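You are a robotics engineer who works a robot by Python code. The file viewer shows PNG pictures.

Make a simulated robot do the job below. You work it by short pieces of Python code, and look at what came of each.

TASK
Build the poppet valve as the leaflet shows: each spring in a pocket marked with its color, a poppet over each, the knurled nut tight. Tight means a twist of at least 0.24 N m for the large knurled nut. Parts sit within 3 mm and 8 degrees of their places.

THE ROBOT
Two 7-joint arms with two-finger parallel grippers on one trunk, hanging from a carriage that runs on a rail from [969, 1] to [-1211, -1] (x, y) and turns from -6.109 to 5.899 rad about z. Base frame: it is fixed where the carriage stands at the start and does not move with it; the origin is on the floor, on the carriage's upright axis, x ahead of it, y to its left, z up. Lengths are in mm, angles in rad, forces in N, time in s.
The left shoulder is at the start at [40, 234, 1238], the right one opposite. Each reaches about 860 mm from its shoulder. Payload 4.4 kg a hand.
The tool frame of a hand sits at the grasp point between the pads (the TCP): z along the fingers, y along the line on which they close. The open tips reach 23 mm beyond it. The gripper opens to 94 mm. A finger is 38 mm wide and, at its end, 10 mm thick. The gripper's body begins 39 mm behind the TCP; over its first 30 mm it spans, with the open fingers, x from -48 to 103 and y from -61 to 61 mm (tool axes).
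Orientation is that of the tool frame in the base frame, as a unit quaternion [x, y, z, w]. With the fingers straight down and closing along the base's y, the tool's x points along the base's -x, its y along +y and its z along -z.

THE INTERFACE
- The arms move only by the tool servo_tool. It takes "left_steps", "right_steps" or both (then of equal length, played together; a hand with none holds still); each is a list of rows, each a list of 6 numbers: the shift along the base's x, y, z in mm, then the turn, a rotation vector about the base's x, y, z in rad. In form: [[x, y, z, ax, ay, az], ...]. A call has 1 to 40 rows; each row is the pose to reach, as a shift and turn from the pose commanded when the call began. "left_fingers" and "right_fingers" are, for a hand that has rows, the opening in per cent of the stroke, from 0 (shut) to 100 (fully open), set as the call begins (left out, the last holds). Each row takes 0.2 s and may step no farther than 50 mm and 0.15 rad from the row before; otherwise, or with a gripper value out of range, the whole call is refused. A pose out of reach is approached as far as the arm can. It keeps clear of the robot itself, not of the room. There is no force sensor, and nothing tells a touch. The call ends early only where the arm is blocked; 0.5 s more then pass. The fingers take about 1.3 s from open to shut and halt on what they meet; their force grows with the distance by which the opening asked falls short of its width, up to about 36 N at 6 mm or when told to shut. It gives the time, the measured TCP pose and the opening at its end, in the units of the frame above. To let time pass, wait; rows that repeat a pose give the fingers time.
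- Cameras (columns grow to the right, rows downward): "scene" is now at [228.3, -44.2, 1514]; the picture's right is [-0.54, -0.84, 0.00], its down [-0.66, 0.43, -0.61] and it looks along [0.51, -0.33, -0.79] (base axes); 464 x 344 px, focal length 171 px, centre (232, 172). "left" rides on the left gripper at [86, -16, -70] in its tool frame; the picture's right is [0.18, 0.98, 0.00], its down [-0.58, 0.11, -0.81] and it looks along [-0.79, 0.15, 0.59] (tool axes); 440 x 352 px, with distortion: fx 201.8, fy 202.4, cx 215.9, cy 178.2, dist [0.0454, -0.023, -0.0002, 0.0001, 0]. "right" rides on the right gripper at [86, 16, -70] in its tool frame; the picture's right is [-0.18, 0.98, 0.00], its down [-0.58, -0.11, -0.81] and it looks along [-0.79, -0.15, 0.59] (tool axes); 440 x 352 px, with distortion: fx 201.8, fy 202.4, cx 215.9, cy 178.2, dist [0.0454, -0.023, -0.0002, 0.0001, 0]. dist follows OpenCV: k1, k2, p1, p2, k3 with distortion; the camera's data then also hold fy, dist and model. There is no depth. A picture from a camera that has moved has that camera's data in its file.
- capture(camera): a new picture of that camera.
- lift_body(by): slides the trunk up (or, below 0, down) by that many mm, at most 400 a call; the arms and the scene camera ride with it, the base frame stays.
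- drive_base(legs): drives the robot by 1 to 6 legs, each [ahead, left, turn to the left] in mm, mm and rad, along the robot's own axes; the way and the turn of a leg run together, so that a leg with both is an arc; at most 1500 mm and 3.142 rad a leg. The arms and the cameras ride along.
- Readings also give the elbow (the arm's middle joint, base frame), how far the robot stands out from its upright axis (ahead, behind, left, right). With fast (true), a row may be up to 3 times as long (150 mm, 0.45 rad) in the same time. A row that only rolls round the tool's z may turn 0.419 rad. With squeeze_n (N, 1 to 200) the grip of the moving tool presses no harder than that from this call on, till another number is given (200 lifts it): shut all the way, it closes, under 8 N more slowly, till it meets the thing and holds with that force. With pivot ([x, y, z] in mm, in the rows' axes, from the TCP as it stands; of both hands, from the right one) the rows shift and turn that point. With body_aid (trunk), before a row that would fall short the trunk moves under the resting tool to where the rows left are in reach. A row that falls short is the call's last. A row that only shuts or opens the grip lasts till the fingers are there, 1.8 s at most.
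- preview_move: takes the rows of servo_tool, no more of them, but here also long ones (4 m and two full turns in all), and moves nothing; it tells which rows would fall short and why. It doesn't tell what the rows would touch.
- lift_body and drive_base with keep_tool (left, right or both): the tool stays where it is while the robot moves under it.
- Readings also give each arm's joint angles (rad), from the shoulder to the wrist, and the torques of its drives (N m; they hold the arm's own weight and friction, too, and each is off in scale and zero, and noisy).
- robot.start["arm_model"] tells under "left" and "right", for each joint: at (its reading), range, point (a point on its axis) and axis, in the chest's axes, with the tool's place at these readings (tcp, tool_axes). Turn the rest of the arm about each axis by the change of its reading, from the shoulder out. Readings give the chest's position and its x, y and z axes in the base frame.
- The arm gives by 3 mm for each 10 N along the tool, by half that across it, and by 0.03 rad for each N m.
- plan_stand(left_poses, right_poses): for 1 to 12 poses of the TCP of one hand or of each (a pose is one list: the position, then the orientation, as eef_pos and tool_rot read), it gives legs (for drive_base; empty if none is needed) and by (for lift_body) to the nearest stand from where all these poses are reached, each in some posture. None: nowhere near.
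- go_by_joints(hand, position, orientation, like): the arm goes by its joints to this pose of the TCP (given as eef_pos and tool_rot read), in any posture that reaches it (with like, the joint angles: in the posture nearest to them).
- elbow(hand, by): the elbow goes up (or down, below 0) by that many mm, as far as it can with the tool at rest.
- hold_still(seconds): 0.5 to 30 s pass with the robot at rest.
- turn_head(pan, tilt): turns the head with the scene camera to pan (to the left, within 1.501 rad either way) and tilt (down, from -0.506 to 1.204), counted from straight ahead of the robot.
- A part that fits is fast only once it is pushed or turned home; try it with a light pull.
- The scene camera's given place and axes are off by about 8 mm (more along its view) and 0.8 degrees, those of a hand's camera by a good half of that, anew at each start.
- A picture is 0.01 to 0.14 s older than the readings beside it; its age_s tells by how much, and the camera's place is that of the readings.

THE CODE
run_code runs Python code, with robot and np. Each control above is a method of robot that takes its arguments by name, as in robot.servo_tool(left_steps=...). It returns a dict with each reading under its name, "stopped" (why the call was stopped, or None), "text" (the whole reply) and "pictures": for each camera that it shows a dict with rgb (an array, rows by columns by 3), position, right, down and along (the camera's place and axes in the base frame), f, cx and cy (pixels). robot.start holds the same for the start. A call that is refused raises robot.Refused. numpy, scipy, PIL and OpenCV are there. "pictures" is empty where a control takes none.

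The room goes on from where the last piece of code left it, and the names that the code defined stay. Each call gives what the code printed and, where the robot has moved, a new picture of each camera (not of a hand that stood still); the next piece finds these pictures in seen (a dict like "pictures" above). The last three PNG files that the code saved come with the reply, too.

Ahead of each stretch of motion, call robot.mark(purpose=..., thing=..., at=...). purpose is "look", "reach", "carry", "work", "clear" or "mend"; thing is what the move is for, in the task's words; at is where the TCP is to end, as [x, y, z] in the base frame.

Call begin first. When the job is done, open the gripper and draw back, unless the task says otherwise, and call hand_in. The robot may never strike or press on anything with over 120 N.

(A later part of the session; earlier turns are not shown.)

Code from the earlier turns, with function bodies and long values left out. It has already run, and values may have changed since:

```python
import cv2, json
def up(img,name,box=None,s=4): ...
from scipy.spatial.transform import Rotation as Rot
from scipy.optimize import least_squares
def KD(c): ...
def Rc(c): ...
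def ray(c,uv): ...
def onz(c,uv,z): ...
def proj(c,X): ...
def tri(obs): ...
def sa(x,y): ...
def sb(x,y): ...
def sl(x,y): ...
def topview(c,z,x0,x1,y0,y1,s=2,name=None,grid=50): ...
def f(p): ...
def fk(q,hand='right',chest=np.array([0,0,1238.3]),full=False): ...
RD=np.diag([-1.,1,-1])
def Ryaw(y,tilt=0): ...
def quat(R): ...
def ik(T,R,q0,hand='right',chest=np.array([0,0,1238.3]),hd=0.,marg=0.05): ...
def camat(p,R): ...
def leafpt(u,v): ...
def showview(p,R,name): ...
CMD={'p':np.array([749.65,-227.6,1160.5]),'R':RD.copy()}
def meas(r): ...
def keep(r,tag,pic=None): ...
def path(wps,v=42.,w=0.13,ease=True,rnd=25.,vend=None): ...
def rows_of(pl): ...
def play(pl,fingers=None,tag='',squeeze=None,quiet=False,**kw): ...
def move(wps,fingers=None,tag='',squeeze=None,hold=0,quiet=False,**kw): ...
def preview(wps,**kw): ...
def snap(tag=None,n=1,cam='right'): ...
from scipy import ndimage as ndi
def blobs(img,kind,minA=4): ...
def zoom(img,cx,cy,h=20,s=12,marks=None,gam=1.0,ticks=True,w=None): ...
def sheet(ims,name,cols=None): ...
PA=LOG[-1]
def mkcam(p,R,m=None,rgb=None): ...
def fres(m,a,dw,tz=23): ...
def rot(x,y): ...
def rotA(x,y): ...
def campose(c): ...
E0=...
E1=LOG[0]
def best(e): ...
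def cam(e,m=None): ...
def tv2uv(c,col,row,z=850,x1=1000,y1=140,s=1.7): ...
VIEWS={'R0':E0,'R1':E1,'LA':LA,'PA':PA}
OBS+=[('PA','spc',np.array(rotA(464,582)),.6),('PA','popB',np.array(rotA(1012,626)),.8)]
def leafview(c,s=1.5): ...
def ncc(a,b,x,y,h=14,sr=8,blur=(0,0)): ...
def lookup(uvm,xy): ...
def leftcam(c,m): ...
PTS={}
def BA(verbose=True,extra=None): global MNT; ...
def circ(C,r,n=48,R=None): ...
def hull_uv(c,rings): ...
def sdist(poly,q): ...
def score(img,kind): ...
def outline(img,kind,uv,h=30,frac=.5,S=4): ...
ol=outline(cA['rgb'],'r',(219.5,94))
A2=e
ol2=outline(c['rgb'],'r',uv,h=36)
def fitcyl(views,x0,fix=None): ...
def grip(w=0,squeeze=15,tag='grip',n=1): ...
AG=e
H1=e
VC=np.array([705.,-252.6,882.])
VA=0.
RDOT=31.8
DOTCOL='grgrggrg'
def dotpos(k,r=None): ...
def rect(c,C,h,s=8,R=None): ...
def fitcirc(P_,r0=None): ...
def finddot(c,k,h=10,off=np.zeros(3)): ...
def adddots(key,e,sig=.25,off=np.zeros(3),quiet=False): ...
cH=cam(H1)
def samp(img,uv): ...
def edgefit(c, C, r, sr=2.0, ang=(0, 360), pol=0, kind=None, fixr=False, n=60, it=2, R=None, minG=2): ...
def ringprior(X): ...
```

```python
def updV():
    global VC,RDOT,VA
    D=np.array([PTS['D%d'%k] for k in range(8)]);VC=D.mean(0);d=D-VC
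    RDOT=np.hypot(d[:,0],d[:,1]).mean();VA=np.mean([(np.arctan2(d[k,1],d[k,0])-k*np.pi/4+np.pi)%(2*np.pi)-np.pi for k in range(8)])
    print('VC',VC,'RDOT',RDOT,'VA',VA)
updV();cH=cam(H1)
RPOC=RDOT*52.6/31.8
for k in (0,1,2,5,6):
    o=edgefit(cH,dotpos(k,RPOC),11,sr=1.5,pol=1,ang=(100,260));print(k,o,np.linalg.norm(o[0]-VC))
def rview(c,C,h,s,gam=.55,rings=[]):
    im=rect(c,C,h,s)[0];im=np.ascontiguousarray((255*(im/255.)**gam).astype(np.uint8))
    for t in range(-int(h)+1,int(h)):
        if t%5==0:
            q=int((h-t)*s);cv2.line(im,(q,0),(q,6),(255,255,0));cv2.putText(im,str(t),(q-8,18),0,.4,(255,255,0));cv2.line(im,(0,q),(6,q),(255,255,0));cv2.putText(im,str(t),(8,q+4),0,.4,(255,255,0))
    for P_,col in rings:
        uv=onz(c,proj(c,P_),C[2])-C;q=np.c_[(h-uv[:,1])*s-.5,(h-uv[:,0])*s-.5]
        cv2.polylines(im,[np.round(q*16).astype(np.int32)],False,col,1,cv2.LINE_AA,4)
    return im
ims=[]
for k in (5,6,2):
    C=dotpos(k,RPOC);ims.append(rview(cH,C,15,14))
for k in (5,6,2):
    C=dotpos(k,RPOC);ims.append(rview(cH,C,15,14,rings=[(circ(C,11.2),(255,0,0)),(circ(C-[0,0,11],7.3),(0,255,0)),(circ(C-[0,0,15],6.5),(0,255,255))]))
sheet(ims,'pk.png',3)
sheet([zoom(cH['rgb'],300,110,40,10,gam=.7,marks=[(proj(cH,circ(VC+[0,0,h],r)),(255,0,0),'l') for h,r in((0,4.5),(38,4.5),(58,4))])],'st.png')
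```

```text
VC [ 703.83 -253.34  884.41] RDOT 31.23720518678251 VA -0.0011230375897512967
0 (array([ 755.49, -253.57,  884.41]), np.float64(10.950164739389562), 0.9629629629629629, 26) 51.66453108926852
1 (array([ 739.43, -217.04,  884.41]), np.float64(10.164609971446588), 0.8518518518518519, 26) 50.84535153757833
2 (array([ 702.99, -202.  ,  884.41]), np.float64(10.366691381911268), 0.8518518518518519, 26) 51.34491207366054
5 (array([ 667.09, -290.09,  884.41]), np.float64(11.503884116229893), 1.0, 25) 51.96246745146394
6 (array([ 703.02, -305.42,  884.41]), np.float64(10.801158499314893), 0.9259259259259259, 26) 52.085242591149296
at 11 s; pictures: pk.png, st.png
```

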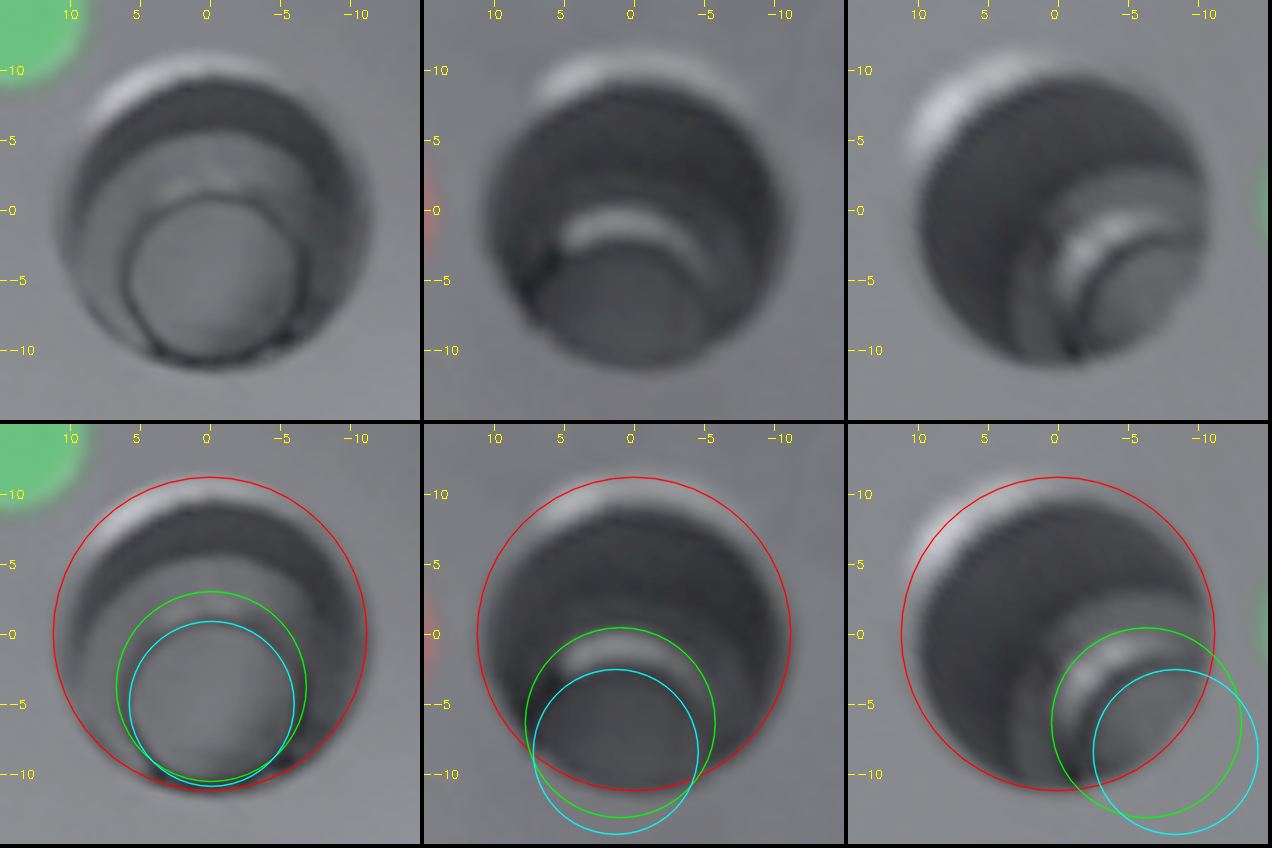

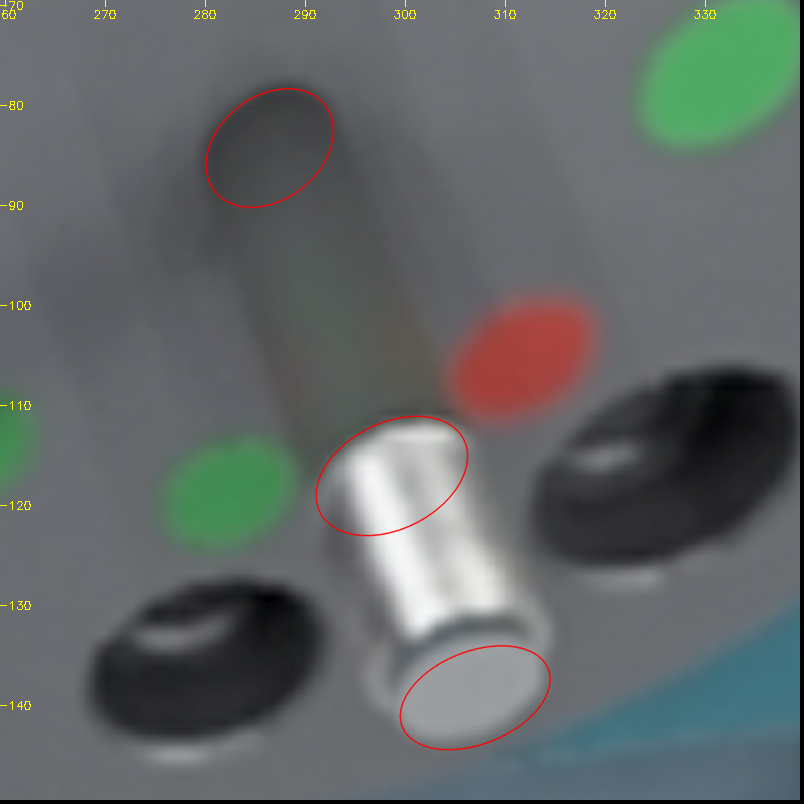

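```python
SP=PTS['spc']
for e in (PA,A2,AG):
    c=cam(e);o=edgefit(c,SP,15.5,ang=(-40,130),sr=1.5);print('top',o)
    for zt in (851,853):
        o2=edgefit(c,[SP[0],SP[1],zt],15.5,ang=(150,290),sr=2,pol=1,fixr=True);print('  bot',zt,o2[0]-SP,o2[1:])
print(fitcyl([(cam(A2),ol2),(cam(PA),ol)],[931,-318,850,6,25]))
for zt in (851,852,853): print(zt,fitcyl([(cam(A2),ol2),(cam(PA),ol)],[931,-318,850,6,25],lambda x:np.full(500,x[2]-zt)))
print(AG['ba'][0])
# rack front face in H1
X=np.arange(775,805,.1);v=samp(cH['rgb'],proj(cH,np.c_[X,np.full(len(X),-140),np.full(len(X),863.9)])).mean(1);g=np.gradient(v)
from scipy.signal import find_peaks
pk=X[find_peaks(g,height=.3)[0]];print(pk,cH['position'])
def toolcam(rgb=None): return mkcam(np.zeros(3),np.eye(3),rgb=rgb)
def showheld(e,x,zb,r=6,L=25,y=0):
    c=toolcam(e['pic']['rgb'])
    return zoom(c['rgb'],214,138,28,14,gam=.55,w=20,marks=[(proj(c,circ([x,y,zb],r)),(0,255,0),'l'),(proj(c,circ([x,y,zb-L],r)),(0,255,255),'l')])
sheet([showheld(AG,2,38.8),showheld(H1,2,38.8)],'hd.png')
```

```text
top (array([ 910.34, -254.86,  866.94]), np.float64(16.09835643785701), 0.9310344827586207, 28)
  bot 851 [  0.38  -0.   -15.94] (15.5, 1.0, 23)
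  bot 853 [ -0.36  -0.41 -13.94] (15.5, 1.0, 23)
top (array([ 910.44, -254.71,  866.94]), np.float64(15.970713103410466), 1.0, 28)
  bot 851 [  0.46   0.14 -15.94] (15.5, 0.9583333333333334, 23)
  bot 853 [ -0.48  -0.38 -13.94] (15.5, 0.9166666666666666, 23)
top (array([ 910.68, -254.5 ,  866.94]), np.float64(15.748262331484145), 1.0, 28)
  bot 851 [  0.55   0.09 -15.94] (15.5, 1.0, 23)
  bot 853 [ -0.5   -0.52 -13.94] (15.5, 1.0, 23)
(array([ 934.1 , -318.96,  846.62,    6.11,   24.43]), np.float64(0.6455098987392507))
851 (array([ 931.1 , -318.53,  850.99,    5.86,   24.95]), np.float64(0.30739555676218216))
852 (array([ 930.42, -318.39,  852.  ,    6.  ,   24.89]), np.float64(0.37378013078179634))
853 (array([ 929.79, -318.38,  853.  ,    6.04,   24.64]), np.float64(0.40935121761159515))
[ 932.09 -318.48  891.03]
[786.9 797. ] [ 614.14 -291.15 1029.09]
at 11 s; pictures: hd.png
```

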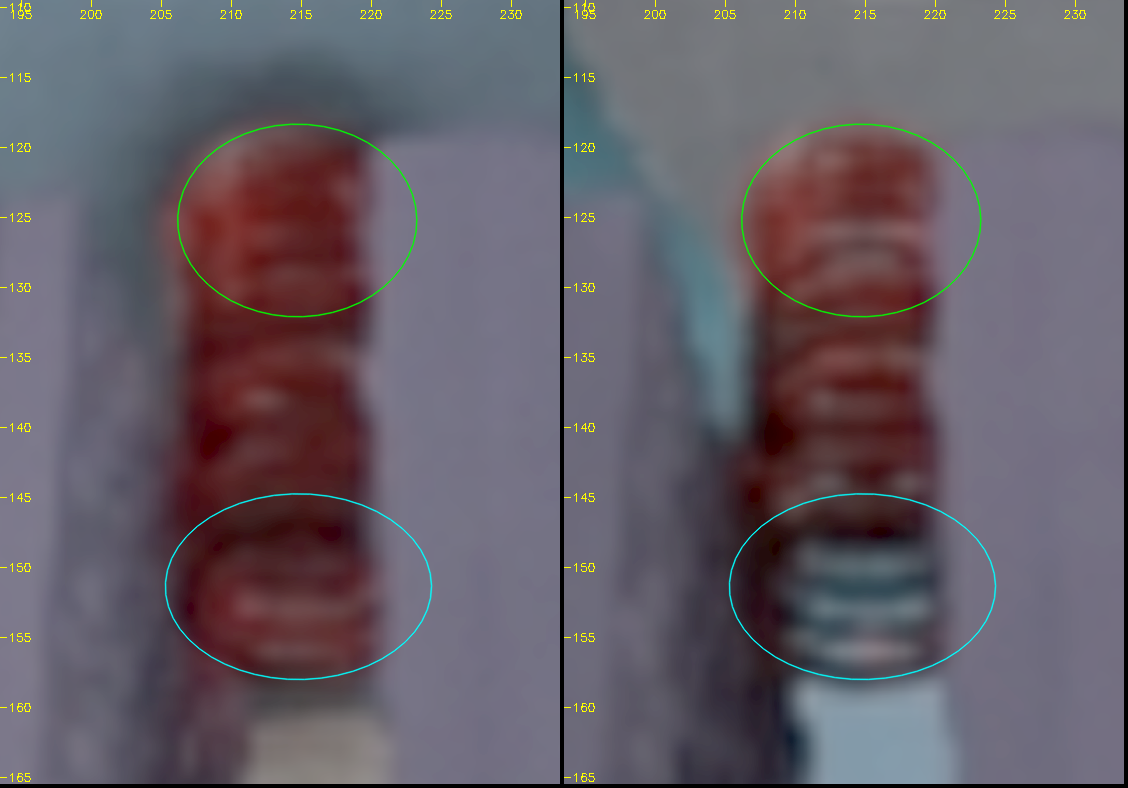

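```python
ZT=852.
def locate(e,verbose=True,sp=.6):
    p0,R0_=best(e);e.pop('ba',None);c=cam(e);ob=[]
    for k in range(8):
        d=finddot(c,k)
        if d: ob.append((dotpos(k),proj(c,d[0]),k))
    if len(ob)<2:
        if verbose: print('few dots',len(ob))
        return p0,R0_
    X=np.array([o[0] for o in ob]);U=np.array([o[1] for o in ob])
    def f(d): return np.r_[((proj(mkcam(p0+d[:3],Rot.from_rotvec(d[3:]/1000).as_matrix()@R0_),X)-U)/.15).ravel(),d[:3]/sp,d[3:]/1.5]
    s=least_squares(f,np.zeros(6),loss='soft_l1',f_scale=2);d=s.x
    e['ba']=(p0+d[:3],Rot.from_rotvec(d[3:]/1000).as_matrix()@R0_)
    if verbose: print('dots',[o[2] for o in ob],'corr',d,'rms px',round(.15*np.sqrt(np.mean(s.fun[:-6]**2)),2))
    return e['ba']
HELD=np.array([1.9,-.2,39.])
def pocket(k): return dotpos(k,RPOC)
tgt=pocket(6)+[0,0,2.5]-RD@HELD;print(tgt)
e=move([(tgt+[0,-.4,.4],None,20)],tag='H2',hold=1)
e=snap('H2',2);H2=e
p,R=locate(e);print('tip err',p+R@HELD-pocket(6),'read',best(e)[0]+R@HELD-pocket(6))
c=cam(e)
sheet([zoom(c['rgb'],225,120,45,9,gam=.6,w=60,marks=[(proj(c,circ(pocket(6),11.2)),(0,255,0),'l'),(proj(c,circ(p+R@HELD,6)),(0,255,255),'l')])],'h2.png')
```

```text
[ 705.67 -304.81  925.91]
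H2 n 3 t 12.4 p [ 706.8 -305.2  927.5] dp [1.13 0.01 1.19] dr(mrad) [-2.  0.  2.] w 11.1 stop None 
   q [ 0.92  1.08 -1.23  2.06  1.2  -1.5   0.95] tq [14.03  5.75  6.88  2.03  0.42 -0.24 -0.14] chest [ 283.6   -0.8 1237.3]
dots [0, 1, 2, 3, 4, 5, 6, 7] corr [-0.37  0.7  -0.5  -0.53  0.98 -0.54] rms px 0.09
tip err [-0.48 -0.05  2.98] read [-0.12 -0.75  3.48]
at 12 s; pictures: scene, right, h2.png
```

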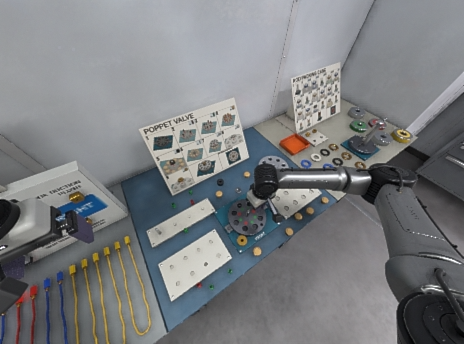

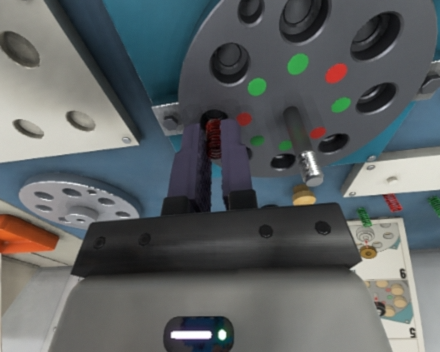

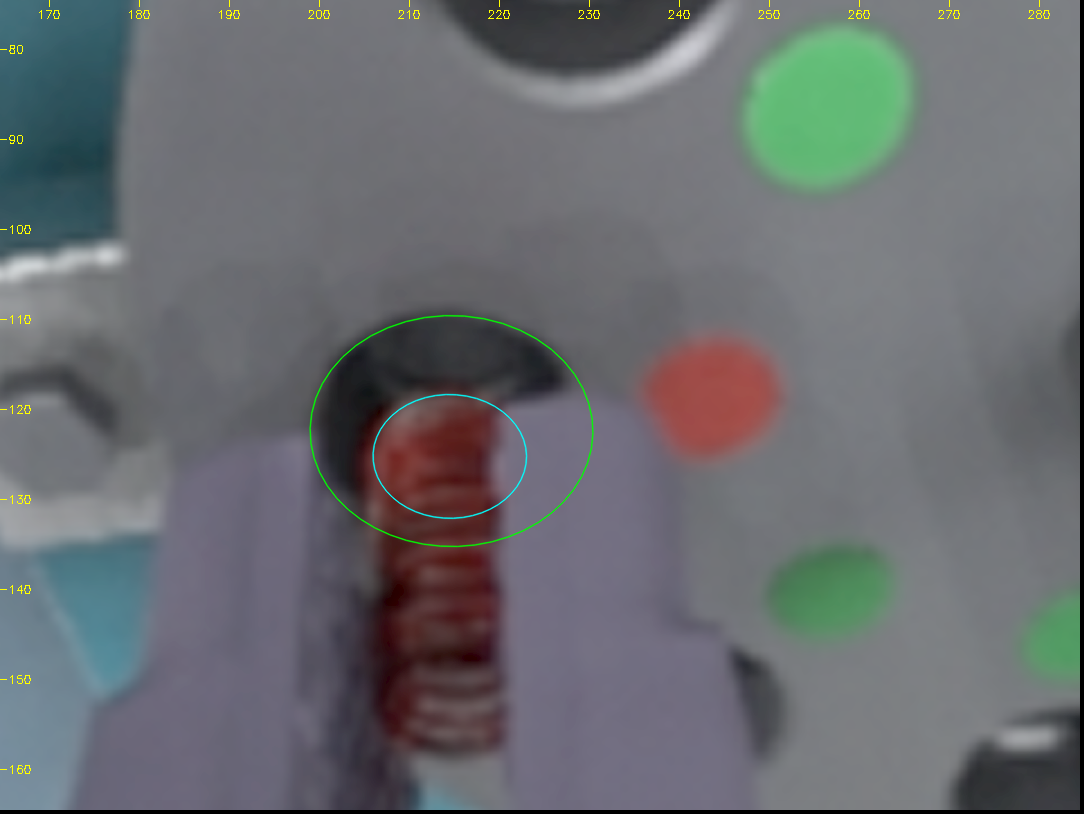

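```python
e=move([(CMD['p']+[.4,.3,-17.0],None,6)],tag='H3',hold=1)
e=snap('H3',2);H3=e
p,R=locate(e);print('tip err',p+R@HELD-pocket(6),'read',best(e)[0]+R@HELD-pocket(6))
c=cam(e)
sheet([zoom(c['rgb'],225,135,45,9,gam=.6,w=60,marks=[(proj(c,circ(pocket(6),11.2)),(0,255,0),'l'),(proj(c,circ(p+R@(HELD-[0,0,25]),6)),(0,255,255),'l')])],'h2.png')
```

```text
H3 n 5 t 13.4 p [ 705.9 -304.9  910.4] dp [-0.17  0.01  1.09] dr(mrad) [-4.  2.  2.] w 11.1 stop None 
   q [ 0.89  1.06 -1.24  2.04  1.17 -1.48  0.94] tq [14.25  6.2   6.83  2.    0.5  -0.17 -0.15] chest [ 283.5   -1.  1237.3]
dots [0, 1, 2, 3, 4, 5, 7] corr [ 0.56  0.18 -0.56 -0.44  0.51 -1.39] rms px 0.09
tip err [  0.32  -0.36 -13.97] read [ -0.24  -0.54 -13.41]
at 13 s; pictures: scene, right, h2.png
```

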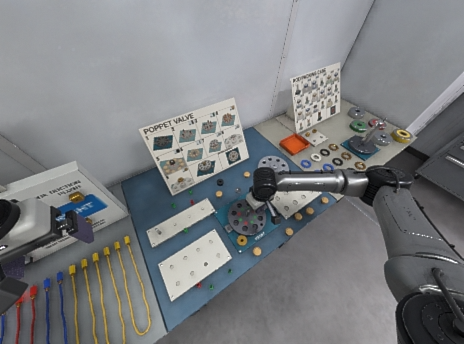

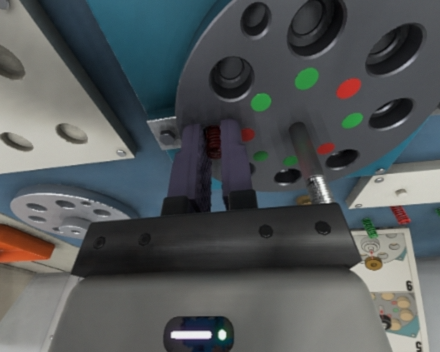

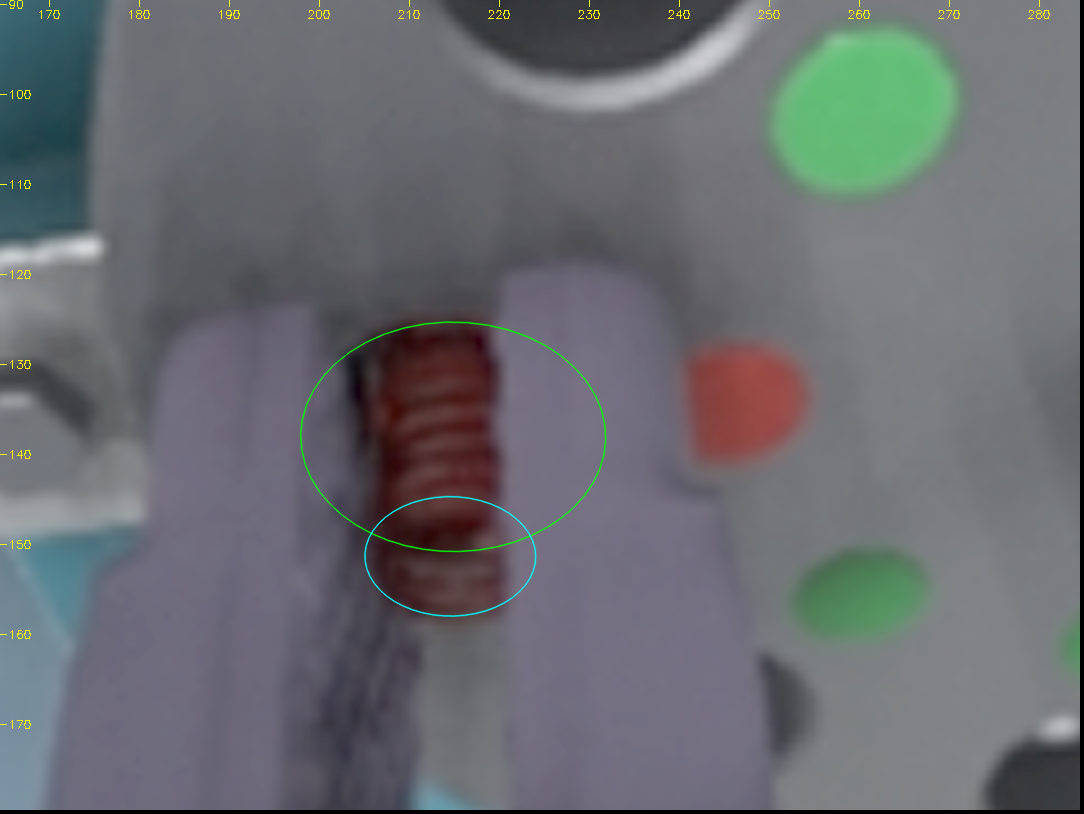

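```python
robot.mark(purpose="clear",thing="red spring",at=[706,-305,975])
e=grip(26,None,'rel')
e=snap('H4',2);H4=e
p,R=locate(e);c=cam(e)
def springmarks(c,k,top=10): return [(proj(c,circ(pocket(k),11.2)),(0,255,0),'l'),(proj(c,circ(pocket(k)+[0,0,top],6)),(0,255,255),'l')]
sheet([zoom(c['rgb'],215,140,30,14,gam=.6,w=35,marks=springmarks(c,6))],'h2.png')
for k,e_ in [('H2',H2),('H3',H3),('H4',H4)]: adddots(k,e_,.2,quiet=True)
xba=BA(False,ringprior);updV();print(PTS['spc'])
```

```text
rel n 1 t 14.2 p [ 707.1 -303.6  909.4] dp [1.03 1.31 0.09] dr(mrad) [-4.  2.  2.] w 25.9 stop None 
   q [ 0.89  1.06 -1.24  2.04  1.17 -1.48  0.94] tq [14.08  6.85  6.94  2.06  0.4  -0.11 -0.14] chest [ 283.6   -0.9 1237.3]
dots [0, 1, 2, 3, 4, 5] corr [ 0.24 -0.14 -0.74 -0.75  0.57 -0.24] rms px 0.08

mount [  7.95   0.34  -4.76  -3.58  -5.04 -11.68  17.99   2.78] sd [0.52 0.26 0.54 1.49 1.43 1.34 0.21 0.44] left [ 1.25  2.56 -1.88  1.65 -3.92  2.41] rms 0.39697224329103326
VC [ 703.61 -253.48  884.94] RDOT 31.240250270260635 VA -0.0003254847305934616
[ 910.26 -254.63  867.14]
at 14 s; pictures: scene, right, h2.png
```

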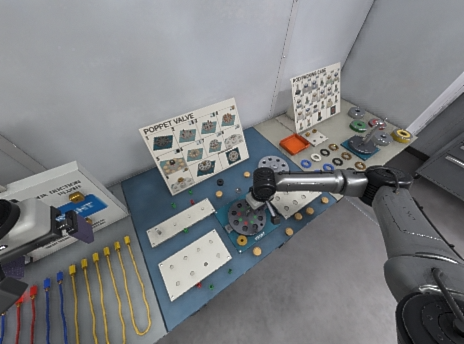

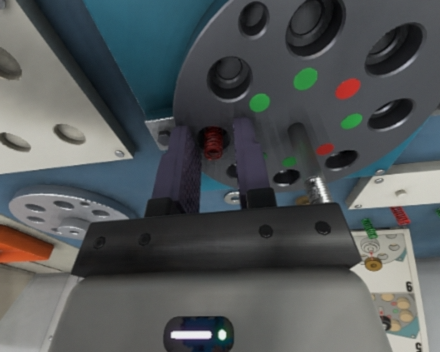

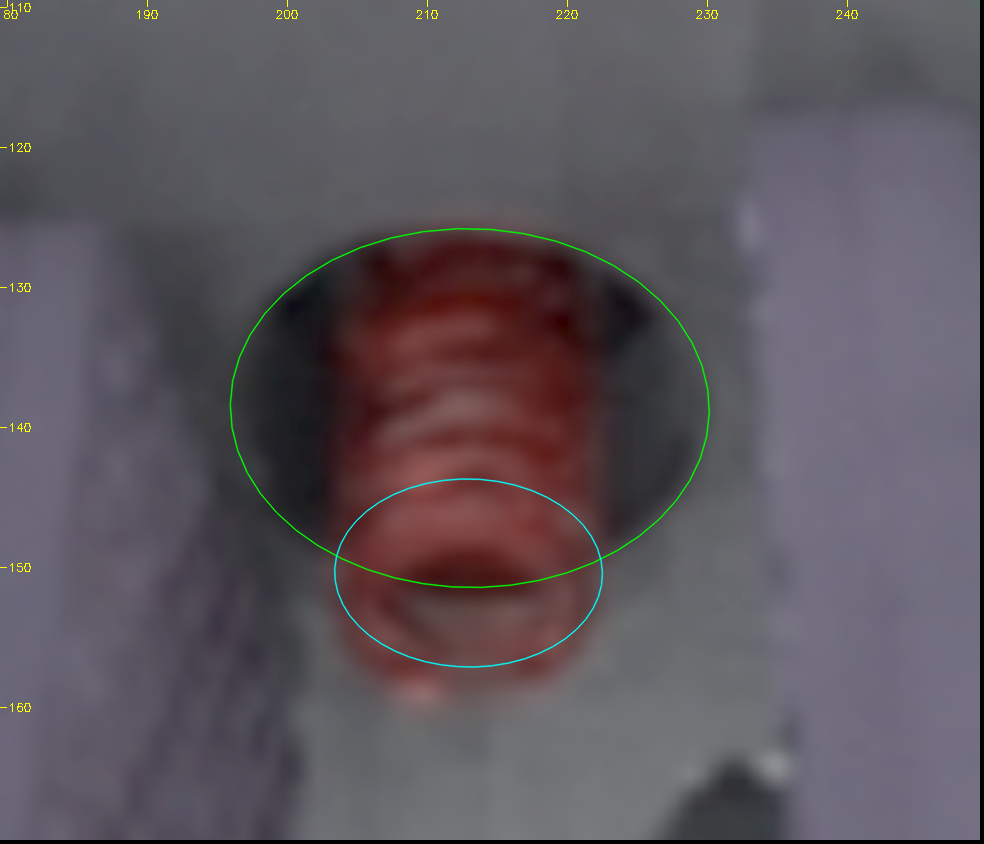

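```python
c=cam(H4)
ims=[]
for e_,k in ((H4,4),(H4,5),(H4,3)):
    ims.append(rview(cam(e_),pocket(k),14,15))
for e_,k in ((H4,4),(H4,5),(H4,3)):
    C=pocket(k);ims.append(rview(cam(e_),C,14,15,rings=[(circ(C,11.2),(255,0,0)),(circ(C-[0,0,1.3],10),(255,0,255)),(circ(C-[0,0,10.5],10),(255,255,0)),(circ(C-[0,0,10.5],7.5),(0,255,0)),(circ(C-[0,0,15],6.5),(0,255,255))]))
sheet(ims,'pk.png',3)
```

```text
at 14 s; pictures: pk.png
```

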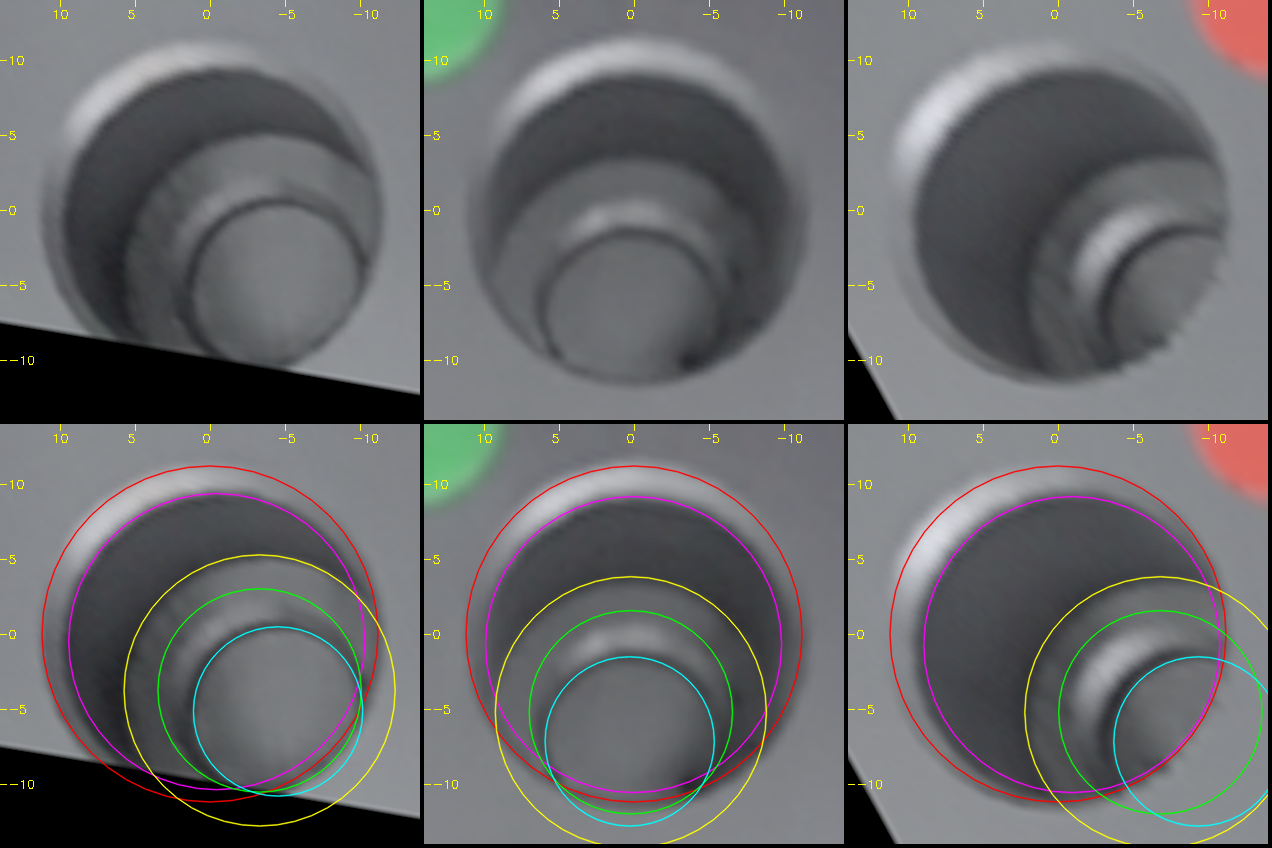

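```python
ZT=852.1
def fitspring(e,xy,kind,h=None,show=None,L=25.3,r=6):
    c=cam(e);uv=proj(c,[xy[0],xy[1],ZT+12]);d=np.linalg.norm(c['position']-[xy[0],xy[1],ZT])
    o=outline(c['rgb'],kind,uv,h=h or int(np.clip(5200/d,16,40)))
    s=least_squares(lambda x:sdist(hull_uv(c,[circ([x[0],x[1],ZT],r+x[2]),circ([x[0],x[1],ZT+L],r+x[2])]),o),[xy[0],xy[1],0],loss='soft_l1',f_scale=.3)
    x=s.x
    if show is not None:
        show.append(zoom(c['rgb'],*uv,h=30,s=7,gam=.7,marks=[(o,(255,255,0),'l'),(proj(c,circ([x[0],x[1],ZT],r)),(0,255,255),'l'),(proj(c,circ([x[0],x[1],ZT+L],r)),(0,255,255),'l')]))
    return x,np.std(s.fun)
SPR={'rB':('r',(884,-106)),'rC':('r',(603,1)),'g1':('g',(578,-27)),'g2':('g',(582,-99)),'g3':('g',(790,-31)),'g4':('g',(914,-33)),'g5':('g',(931,-119))}
for n,(k,xy) in SPR.items():
    for e_ in (E0,E1,H1,H2,H4):
        c=cam(e_);uv=proj(c,[*xy,864])
        if (np.array([*xy,864])-c['position'])@c['along']>50 and 8<uv[0]<432 and 5<uv[1]<215:
            try:
                x,sd=fitspring(e_,xy,k);print(n,e_['tag'],x,round(sd,2))
            except Exception as ex: print(n,e_['tag'],'fail')
```

```text
rB R0 [ 884. -106.    0.] 1.33
rB R1 [ 884. -106.    0.] 2.03
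rB H1 [ 880.52 -106.      0.  ] 2.43
rB H2 [ 880.52 -106.      0.  ] 2.51
rB H4 [ 884. -106.    0.] 3.51
rC R0 [599.32   1.     0.  ] 2.55
rC R1 [610.07   1.     0.  ] 2.33
g1 R0 [578.57 -22.58   0.  ] 0.2
g2 R0 [582. -99.   0.] 1.55
g2 R1 [576.4  -99.8    1.07] 2.47
g3 R0 [806.21 -31.     0.  ] 6.64
g3 R1 [788.48 -29.85   0.03] 0.58
g4 R0 [914. -33.   0.] 4.37
g4 R1 [911.86 -31.68   0.  ] 1.03
g4 H1 [910.87 -31.48   0.  ] 1.35
g5 R0 [ 927.68 -118.65    0.  ] 0.53
g5 R1 [ 931.7  -116.58    0.03] 0.66
g5 H1 [ 930.49 -117.13    0.  ] 0.92
at 14 s; pictures: none, as the robot has not moved
```

```python
def hull_uv(c,rings):
    uv=proj(c,np.vstack(rings))
    return uv[cv2.convexHull(uv.astype(np.float32),returnPoints=False)[:,0]]
print(fitcyl([(cam(A2),ol2),(cam(PA),ol)],[931,-318,850,6,25]))
print(fitcyl([(cam(PA),ol)],[931,-318,850,6,25],lambda x:np.full(500,x[2]-ZT)),fitcyl([(cam(A2),ol2)],[931,-318,850,6,25],lambda x:np.full(500,x[2]-ZT)))
sh=[]
for n,(k,xy) in SPR.items():
    for e_ in (E0,E1,H1):
        c=cam(e_);uv=proj(c,[*xy,864])
        if (np.array([*xy,864])-c['position'])@c['along']>50 and 8<uv[0]<432 and 5<uv[1]<215 and (e_ is E0 or xy[0]>700):
            try:
                x,sd=fitspring(e_,xy,k);print(n,e_['tag'],x,round(sd,2))
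            except Exception as ex: print(n,e_['tag'],'fail')
```

```text
(array([ 931.67, -318.73,  849.39,    5.64,   26.24]), np.float64(0.4344674725414852))
(array([ 930.38, -318.43,  852.1 ,    5.96,   25.09]), np.float64(0.09071101214607342)) (array([ 929.56, -318.38,  852.1 ,    5.34,   25.91]), np.float64(0.19777572256557904))
rB R0 [ 888.77 -100.57   -0.93] 0.28
rB R1 [ 885.27 -101.15    0.11] 0.25
rB H1 [889.05 -97.73  -0.66] 0.62
rC R0 [606.2    8.88   0.37] 0.27
g1 R0 [578.51 -22.71   0.08] 0.19
g2 R0 [583.62 -95.28   0.17] 0.26
g3 R0 [689.06 179.69 241.54] 5.58
g3 R1 [789.21 -28.68   0.03] 0.22
g4 R0 [ 922.53 -187.02  122.1 ] 4.4
g4 R1 [914.56 -28.7    0.18] 0.34
g4 H1 [916.5  -26.44   0.31] 0.48
g5 R0 [ 930.46 -116.98    0.58] 0.38
g5 R1 [ 934.08 -115.18   -0.01] 0.3
g5 H1 [ 935.56 -114.39    0.12] 0.22
at 14 s; pictures: none, as the robot has not moved
```

```python
robot.mark(purpose="reach",thing="red spring",at=[886,-101,891])
p=CMD['p']
e=move([([p[0],p[1],935],None,30),([p[0]+12,p[1],975],None),([850,-130,965],None),([886,-101,935],None),([886,-101,910],None,25)],tag='B1',hold=1)
e=snap('B1',2);B1=e;print(best(e)[0])
sh=[];print(fitspring(e,(886,-101),'r',show=sh,L=25.8,r=5.7))
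for n in('g4','g5'): print(n,fitspring(e,{'g4':(915,-28),'g5':(934,-115)}[n],'g',show=sh,L=25.8,r=5.7))
sheet(sh,'sp.png')
```

```text
B1 n 12 t 17.1 p [ 885.9 -101.3  908.6] dp [-0.1 -0.3 -1.4] dr(mrad) [-4.  2.  2.] w 25.9 stop None 
   q [ 1.13  0.35 -1.3   1.28  1.14 -1.55  0.88] tq [23.16 -1.75  6.85  2.03  0.33 -0.07 -0.16] chest [ 285.5    0.5 1236.4]
[ 885.97 -101.22  908.38]
(array([ 883.88, -101.14,   -0.4 ]), np.float64(0.30377739875414556))
g4 (array([913.07, -29.72,   0.26]), np.float64(0.3178934448426709))
g5 (array([ 932.19, -115.95,   -0.18]), np.float64(0.932531261246889))
at 17 s; pictures: scene, right, sp.png
```

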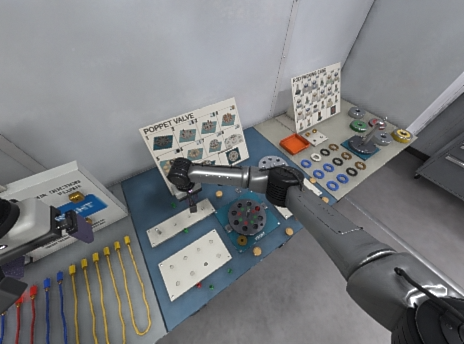

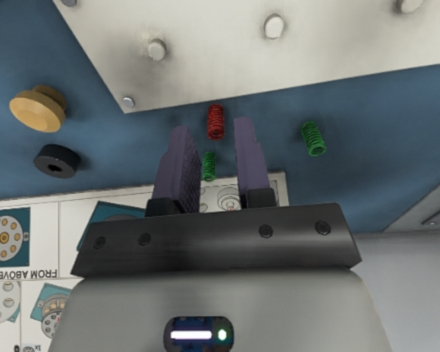

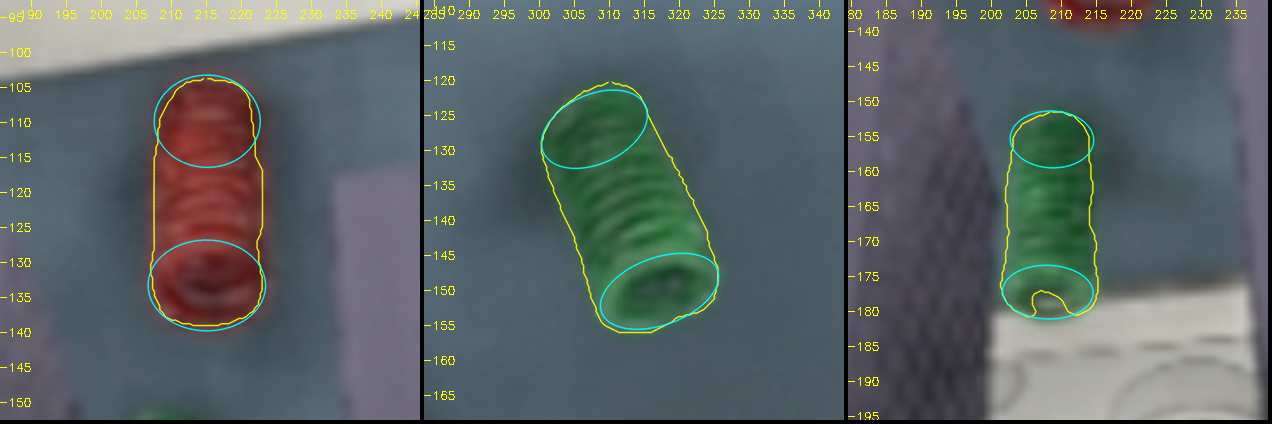

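```python
def heldspring(e,xy,show=None):
    p,R=best(e);h=R.T@(np.array([xy[0],xy[1],ZT])-p)
    print('held by kinematics',h)
    if show is not None: show.append(showheld(e,h[0],h[2],5.8,25.8,-.3))
    return np.array([h[0],-.3,h[2]])
e=move([([884.2,-101.1,892],None,14)],tag='B2',hold=1)
e=grip(0,15);e=snap('Bg',2);sh=[]
HELD=heldspring(e,(883.9,-101.1),sh)
robot.mark(purpose="carry",thing="red spring",at=list(pocket(1)+[0,0,25]))
tg=pocket(1)+[0,0,3]-RD@HELD;print(tg)
p=CMD['p']
e=move([([p[0],p[1],915],None,25),([p[0]-25,p[1]-20,950],None),(tg+[8,6,26],None),(tg,None,18)],tag='B3',hold=1)
e=snap('B3',2);p,R=locate(e);print('tip err',p+R@HELD-pocket(1))
sh.append(showheld(e,HELD[0],HELD[2],5.8,25.8,-.3))
c=cam(e);sh.append(zoom(c['rgb'],*proj(c,pocket(6)),h=28,s=10,gam=.6,marks=springmarks(c,6,12)))
sheet(sh,'sp.png')
```

```text
B2 n 3 t 17.8 p [ 885.1 -100.4  892.6] dp [0.9 0.7 0.6] dr(mrad) [-4.  2.  2.] w 25.9 stop None 
   q [ 1.11  0.34 -1.31  1.25  1.13 -1.53  0.87] tq [22.88 -1.37  6.79  2.02  0.34 -0.14 -0.17] chest [ 285.5    0.5 1236.4]
grip n 1 t 19.2 p [ 885.2 -100.4  892.5] dp [1.  0.7 0.5] dr(mrad) [-4.  0.  2.] w 11.1 stop None 
   q [ 1.11  0.34 -1.31  1.25  1.13 -1.53  0.87] tq [23.6  -1.1   6.67  2.24  0.41 -0.18 -0.13] chest [ 285.5    0.5 1236.4]
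held by kinematics [ 1.33 -0.7  39.92]
[ 741.49 -216.66  927.86]
B3 n 9 t 21.2 p [ 742.8 -217.5  926.4] dp [ 1.31 -0.84 -1.46] dr(mrad) [-4.  0.  2.] w 11.1 stop None 
   q [ 0.99  0.83 -1.27  1.96  1.17 -1.59  1.07] tq [17.25  3.51  7.31  1.95  0.44 -0.13 -0.17] chest [ 284.8   -0.6 1237.7]
dots [0, 1, 2, 3, 4, 5, 6] corr [-1.37  0.01  1.74 -0.44  0.01  1.46] rms px 0.12
tip err [-0.72 -1.21  3.3 ]
at 21 s; pictures: scene, right, sp.png
```

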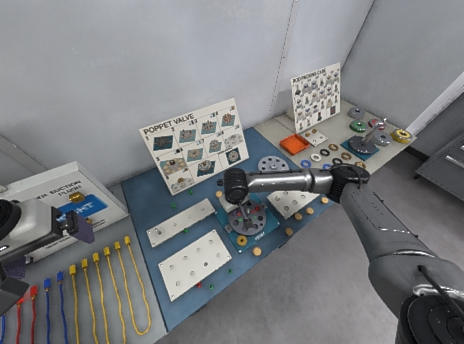

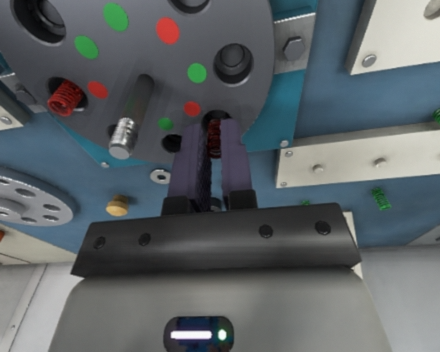

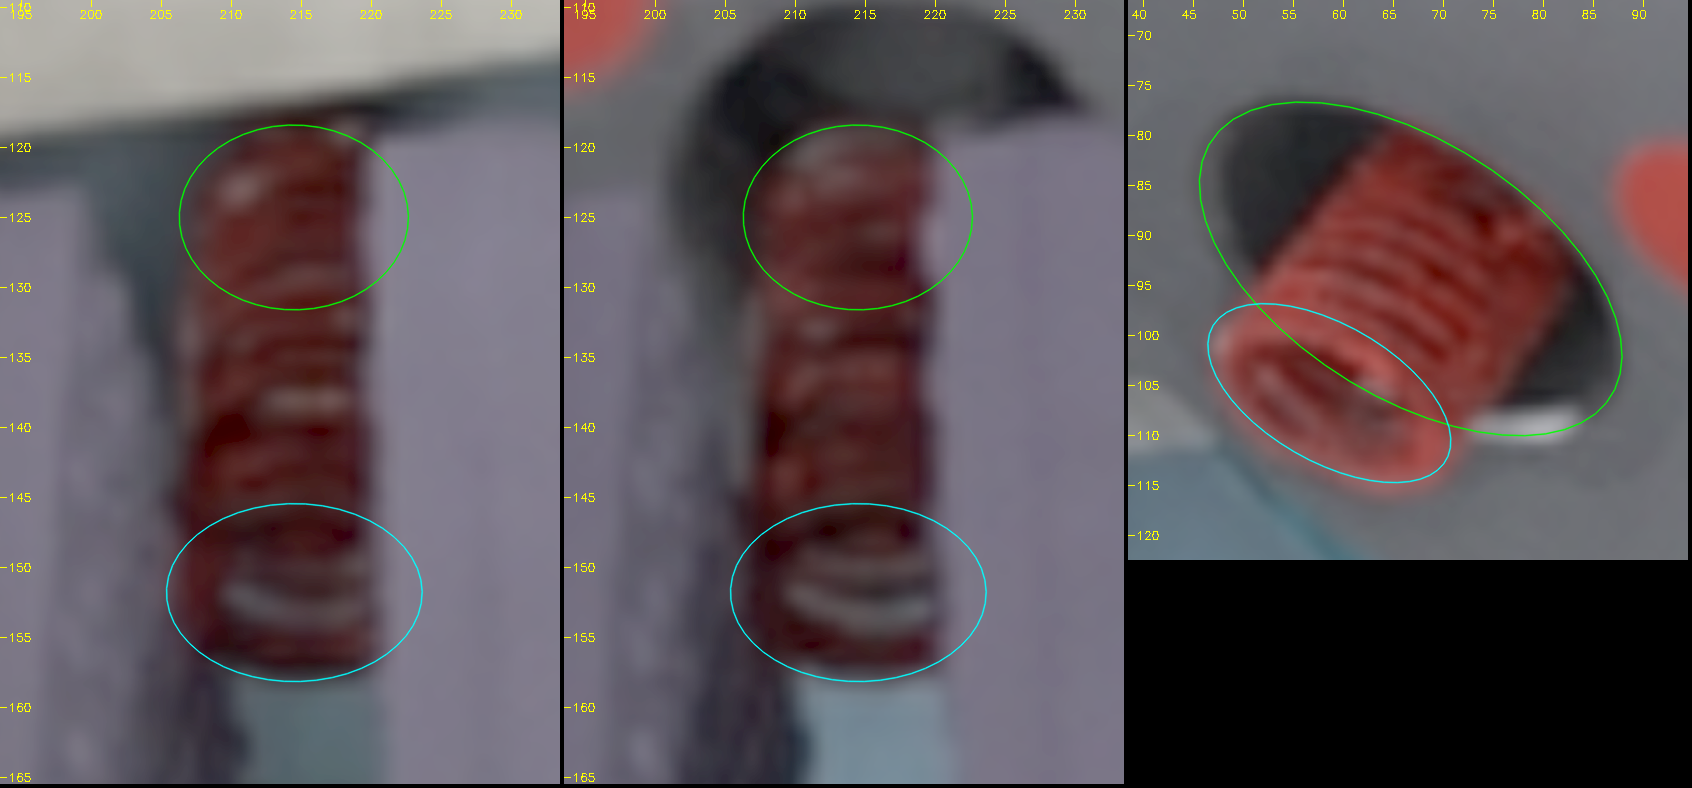

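```python
B3=e
def topring(e,k,top=12,kind='r',r=6):
    c=cam(e);C=pocket(k)+[0,0,top];d=C-c['position'];a=np.degrees(np.arctan2(d[1],d[0]))
    o=edgefit(c,C,r,ang=(a-100,a+100),kind=kind,pol=-1,fixr=True,sr=2.2)
    return o
for e_ in (H4,B3):
    for t in (10,11,12,13):
        o=topring(e_,6,t);print(e_['tag'],t,o[0]-pocket(6),o[2:])
adddots('B3',B3,.2,quiet=True);xba=BA(False,ringprior);updV()
p,R=locate(B3);print('tip err',p+R@HELD-pocket(1))
```

```text
H4 10 [ 2.54 -0.67 10.  ] (0.59375, 31)
H4 11 [ 1.46 -0.34 11.  ] (0.5, 33)
H4 12 [ 0.33 -0.35 12.  ] (0.47058823529411764, 33)
H4 13 [-0.68  0.23 13.  ] (0.5294117647058824, 33)
B3 10 [ 1.75 -2.52 10.  ] (0.9375, 31)
B3 11 [ 1.18 -1.53 11.  ] (0.8823529411764706, 33)
B3 12 [ 0.6  -0.47 12.  ] (0.8235294117647058, 33)
B3 13 [ 0.02  0.58 13.  ] (0.7647058823529411, 33)

mount [  7.84   0.47  -4.84  -2.64  -4.01 -11.37  17.98   2.79] sd [0.51 0.25 0.53 1.35 1.37 1.35 0.21 0.44] left [ 1.43  2.79 -2.18  1.46 -3.7   2.49] rms 0.4526581921117999
VC [ 703.91 -253.47  884.46] RDOT 31.246027984828743 VA -0.0005818272193429674
dots [0, 1, 2, 3, 4, 5, 6] corr [-1.06  0.03  1.24 -0.19 -0.22  1.38] rms px 0.12
tip err [-0.71 -1.19  3.28]
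at 21 s; pictures: none, as the robot has not moved
```

```python
def insert_spring(k,err,tag):
    p=CMD['p'].copy();d=np.array([-err[0],-err[1],0])
    e=move([(p+d+[0,0,-3],None,6),(p+d+[0,0,-13.2-err[2]],None,6)],tag=tag,hold=1)
    e=snap(tag,2);p,R=locate(e);er=p+R@HELD-pocket(k);print('tip err',er)
    return e,er
e,er=insert_spring(1,p+R@HELD-pocket(1),'B4')
sheet([showheld(e,HELD[0],HELD[2],5.8,25.8,-.3)],'sp.png')
```

```text
B4 n 5 t 22.3 p [ 742.5 -214.8  914.4] dp [0.3  0.67 3.02] dr(mrad) [-2.  0.  4.] w 11.1 stop None 
   q [ 0.98  0.81 -1.28  1.94  1.14 -1.57  1.07] tq [14.73  3.34  5.61  0.75  0.21 -0.12 -0.17] chest [ 285.1   -0.6 1237.9]
dots [0, 2, 3, 4, 5, 6] corr [ 0.02  0.33  0.58 -0.09 -0.48  0.69] rms px 0.06
tip err [ 0.8   2.38 -9.93]
at 22 s; pictures: scene, right, sp.png
```

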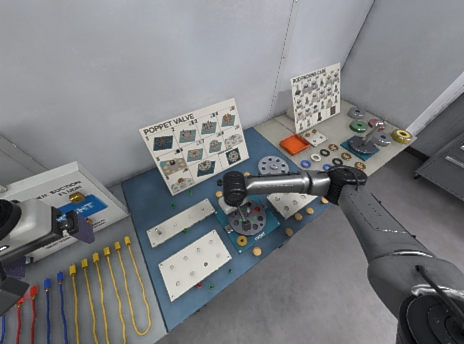

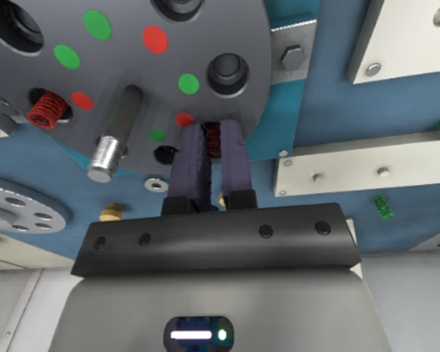

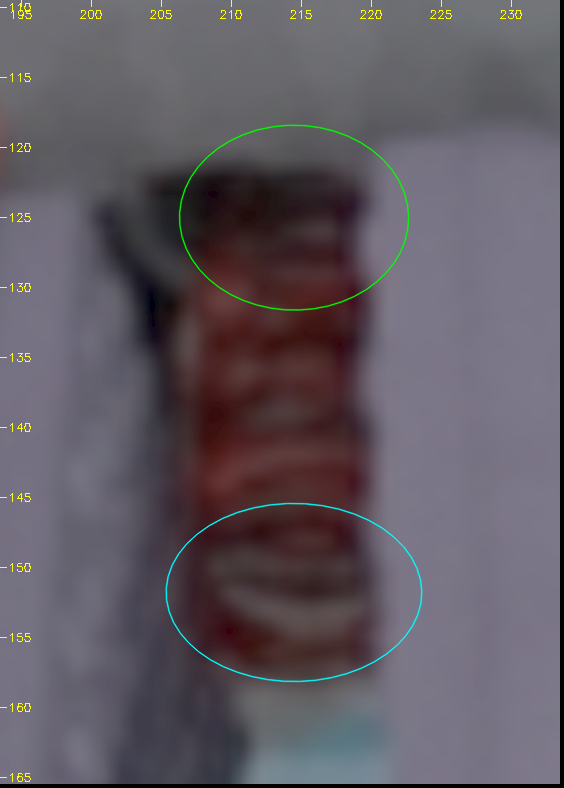

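```python
robot.mark(purpose="mend",thing="red spring",at=list(pocket(1)+[0,0,25]))
e=move([(CMD['p']+[-.4,-1.4,5],None,6)],tag='B5',hold=1)
e=snap('B5',2);p,R=locate(e);er=p+R@HELD-pocket(1);print('tip err',er,'cmd',CMD['p']+RD@HELD-pocket(1))
sheet([showheld(e,HELD[0],HELD[2],5.8,25.8,-.3),showheld(B3,HELD[0],HELD[2],5.8,25.8,-.3)],'sp.png')
```

```text
B5 n 2 t 22.9 p [ 742.4 -217.9  914.6] dp [ 0.6  -1.03 -1.78] dr(mrad) [-4.  2.  2.] w 11.1 stop None 
   q [ 0.98  0.82 -1.28  1.95  1.15 -1.57  1.07] tq [17.29  3.35  7.27  2.35  0.37 -0.16 -0.13] chest [ 285.    -0.6 1237.6]
dots [0, 2, 3, 4, 5, 6] corr [-0.59  1.04  1.51  0.22 -0.46  1.19] rms px 0.12
tip err [-0.59  0.21 -8.05] cmd [-0.   -0.21 -8.  ]
at 23 s; pictures: scene, sp.png
```

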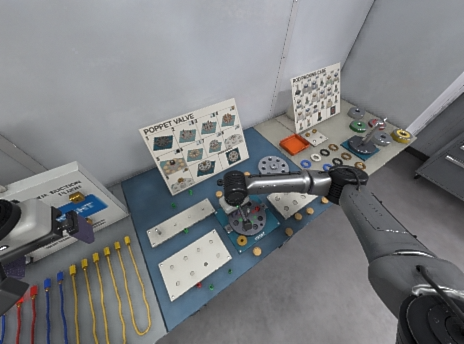

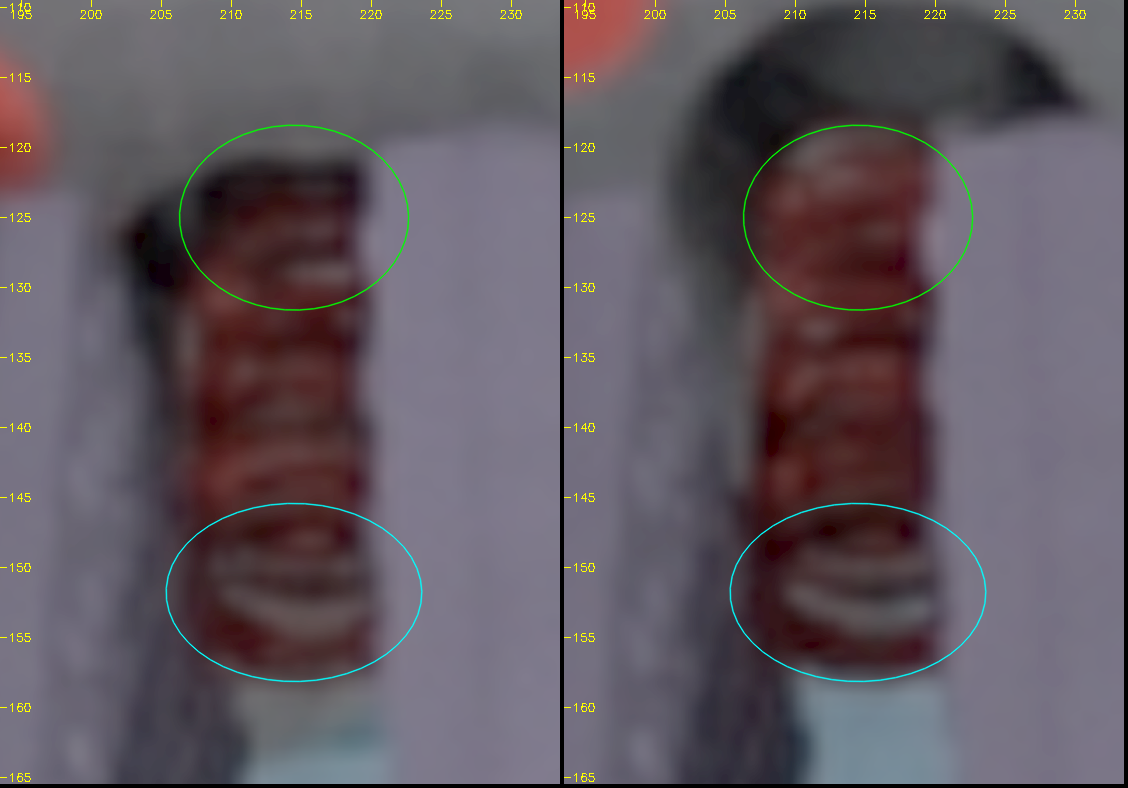

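```python
robot.mark(purpose="carry",thing="red spring",at=list(pocket(1)+[0,0,26]))
e=move([(CMD['p']+[.2,0,-5],None,4)],tag='B6',hold=1)
e=snap('B6',2);p,R=locate(e);er=p+R@HELD-pocket(1);print('tip err',er,'cmd',CMD['p']+RD@HELD-pocket(1))
sheet([showheld(e,HELD[0],HELD[2],5.8,25.8,-.3)],'sp.png')
```

```text
B6 n 3 t 23.8 p [ 741.1 -216.2  912.6] dp [-0.9   0.67  1.22] dr(mrad) [-4.  2.  2.] w 11.1 stop None 
   q [ 0.97  0.82 -1.28  1.94  1.14 -1.57  1.06] tq [16.79  2.85  7.23  1.81  0.25 -0.05 -0.18] chest [ 284.9   -0.4 1237.7]
dots [0, 2, 3, 4, 5, 6] corr [ 0.21  0.02  0.45  0.32 -0.77  1.81] rms px 0.16
tip err [ -0.36   0.04 -12.45] cmd [  0.2   -0.21 -13.  ]
at 24 s; pictures: scene, right, sp.png
```

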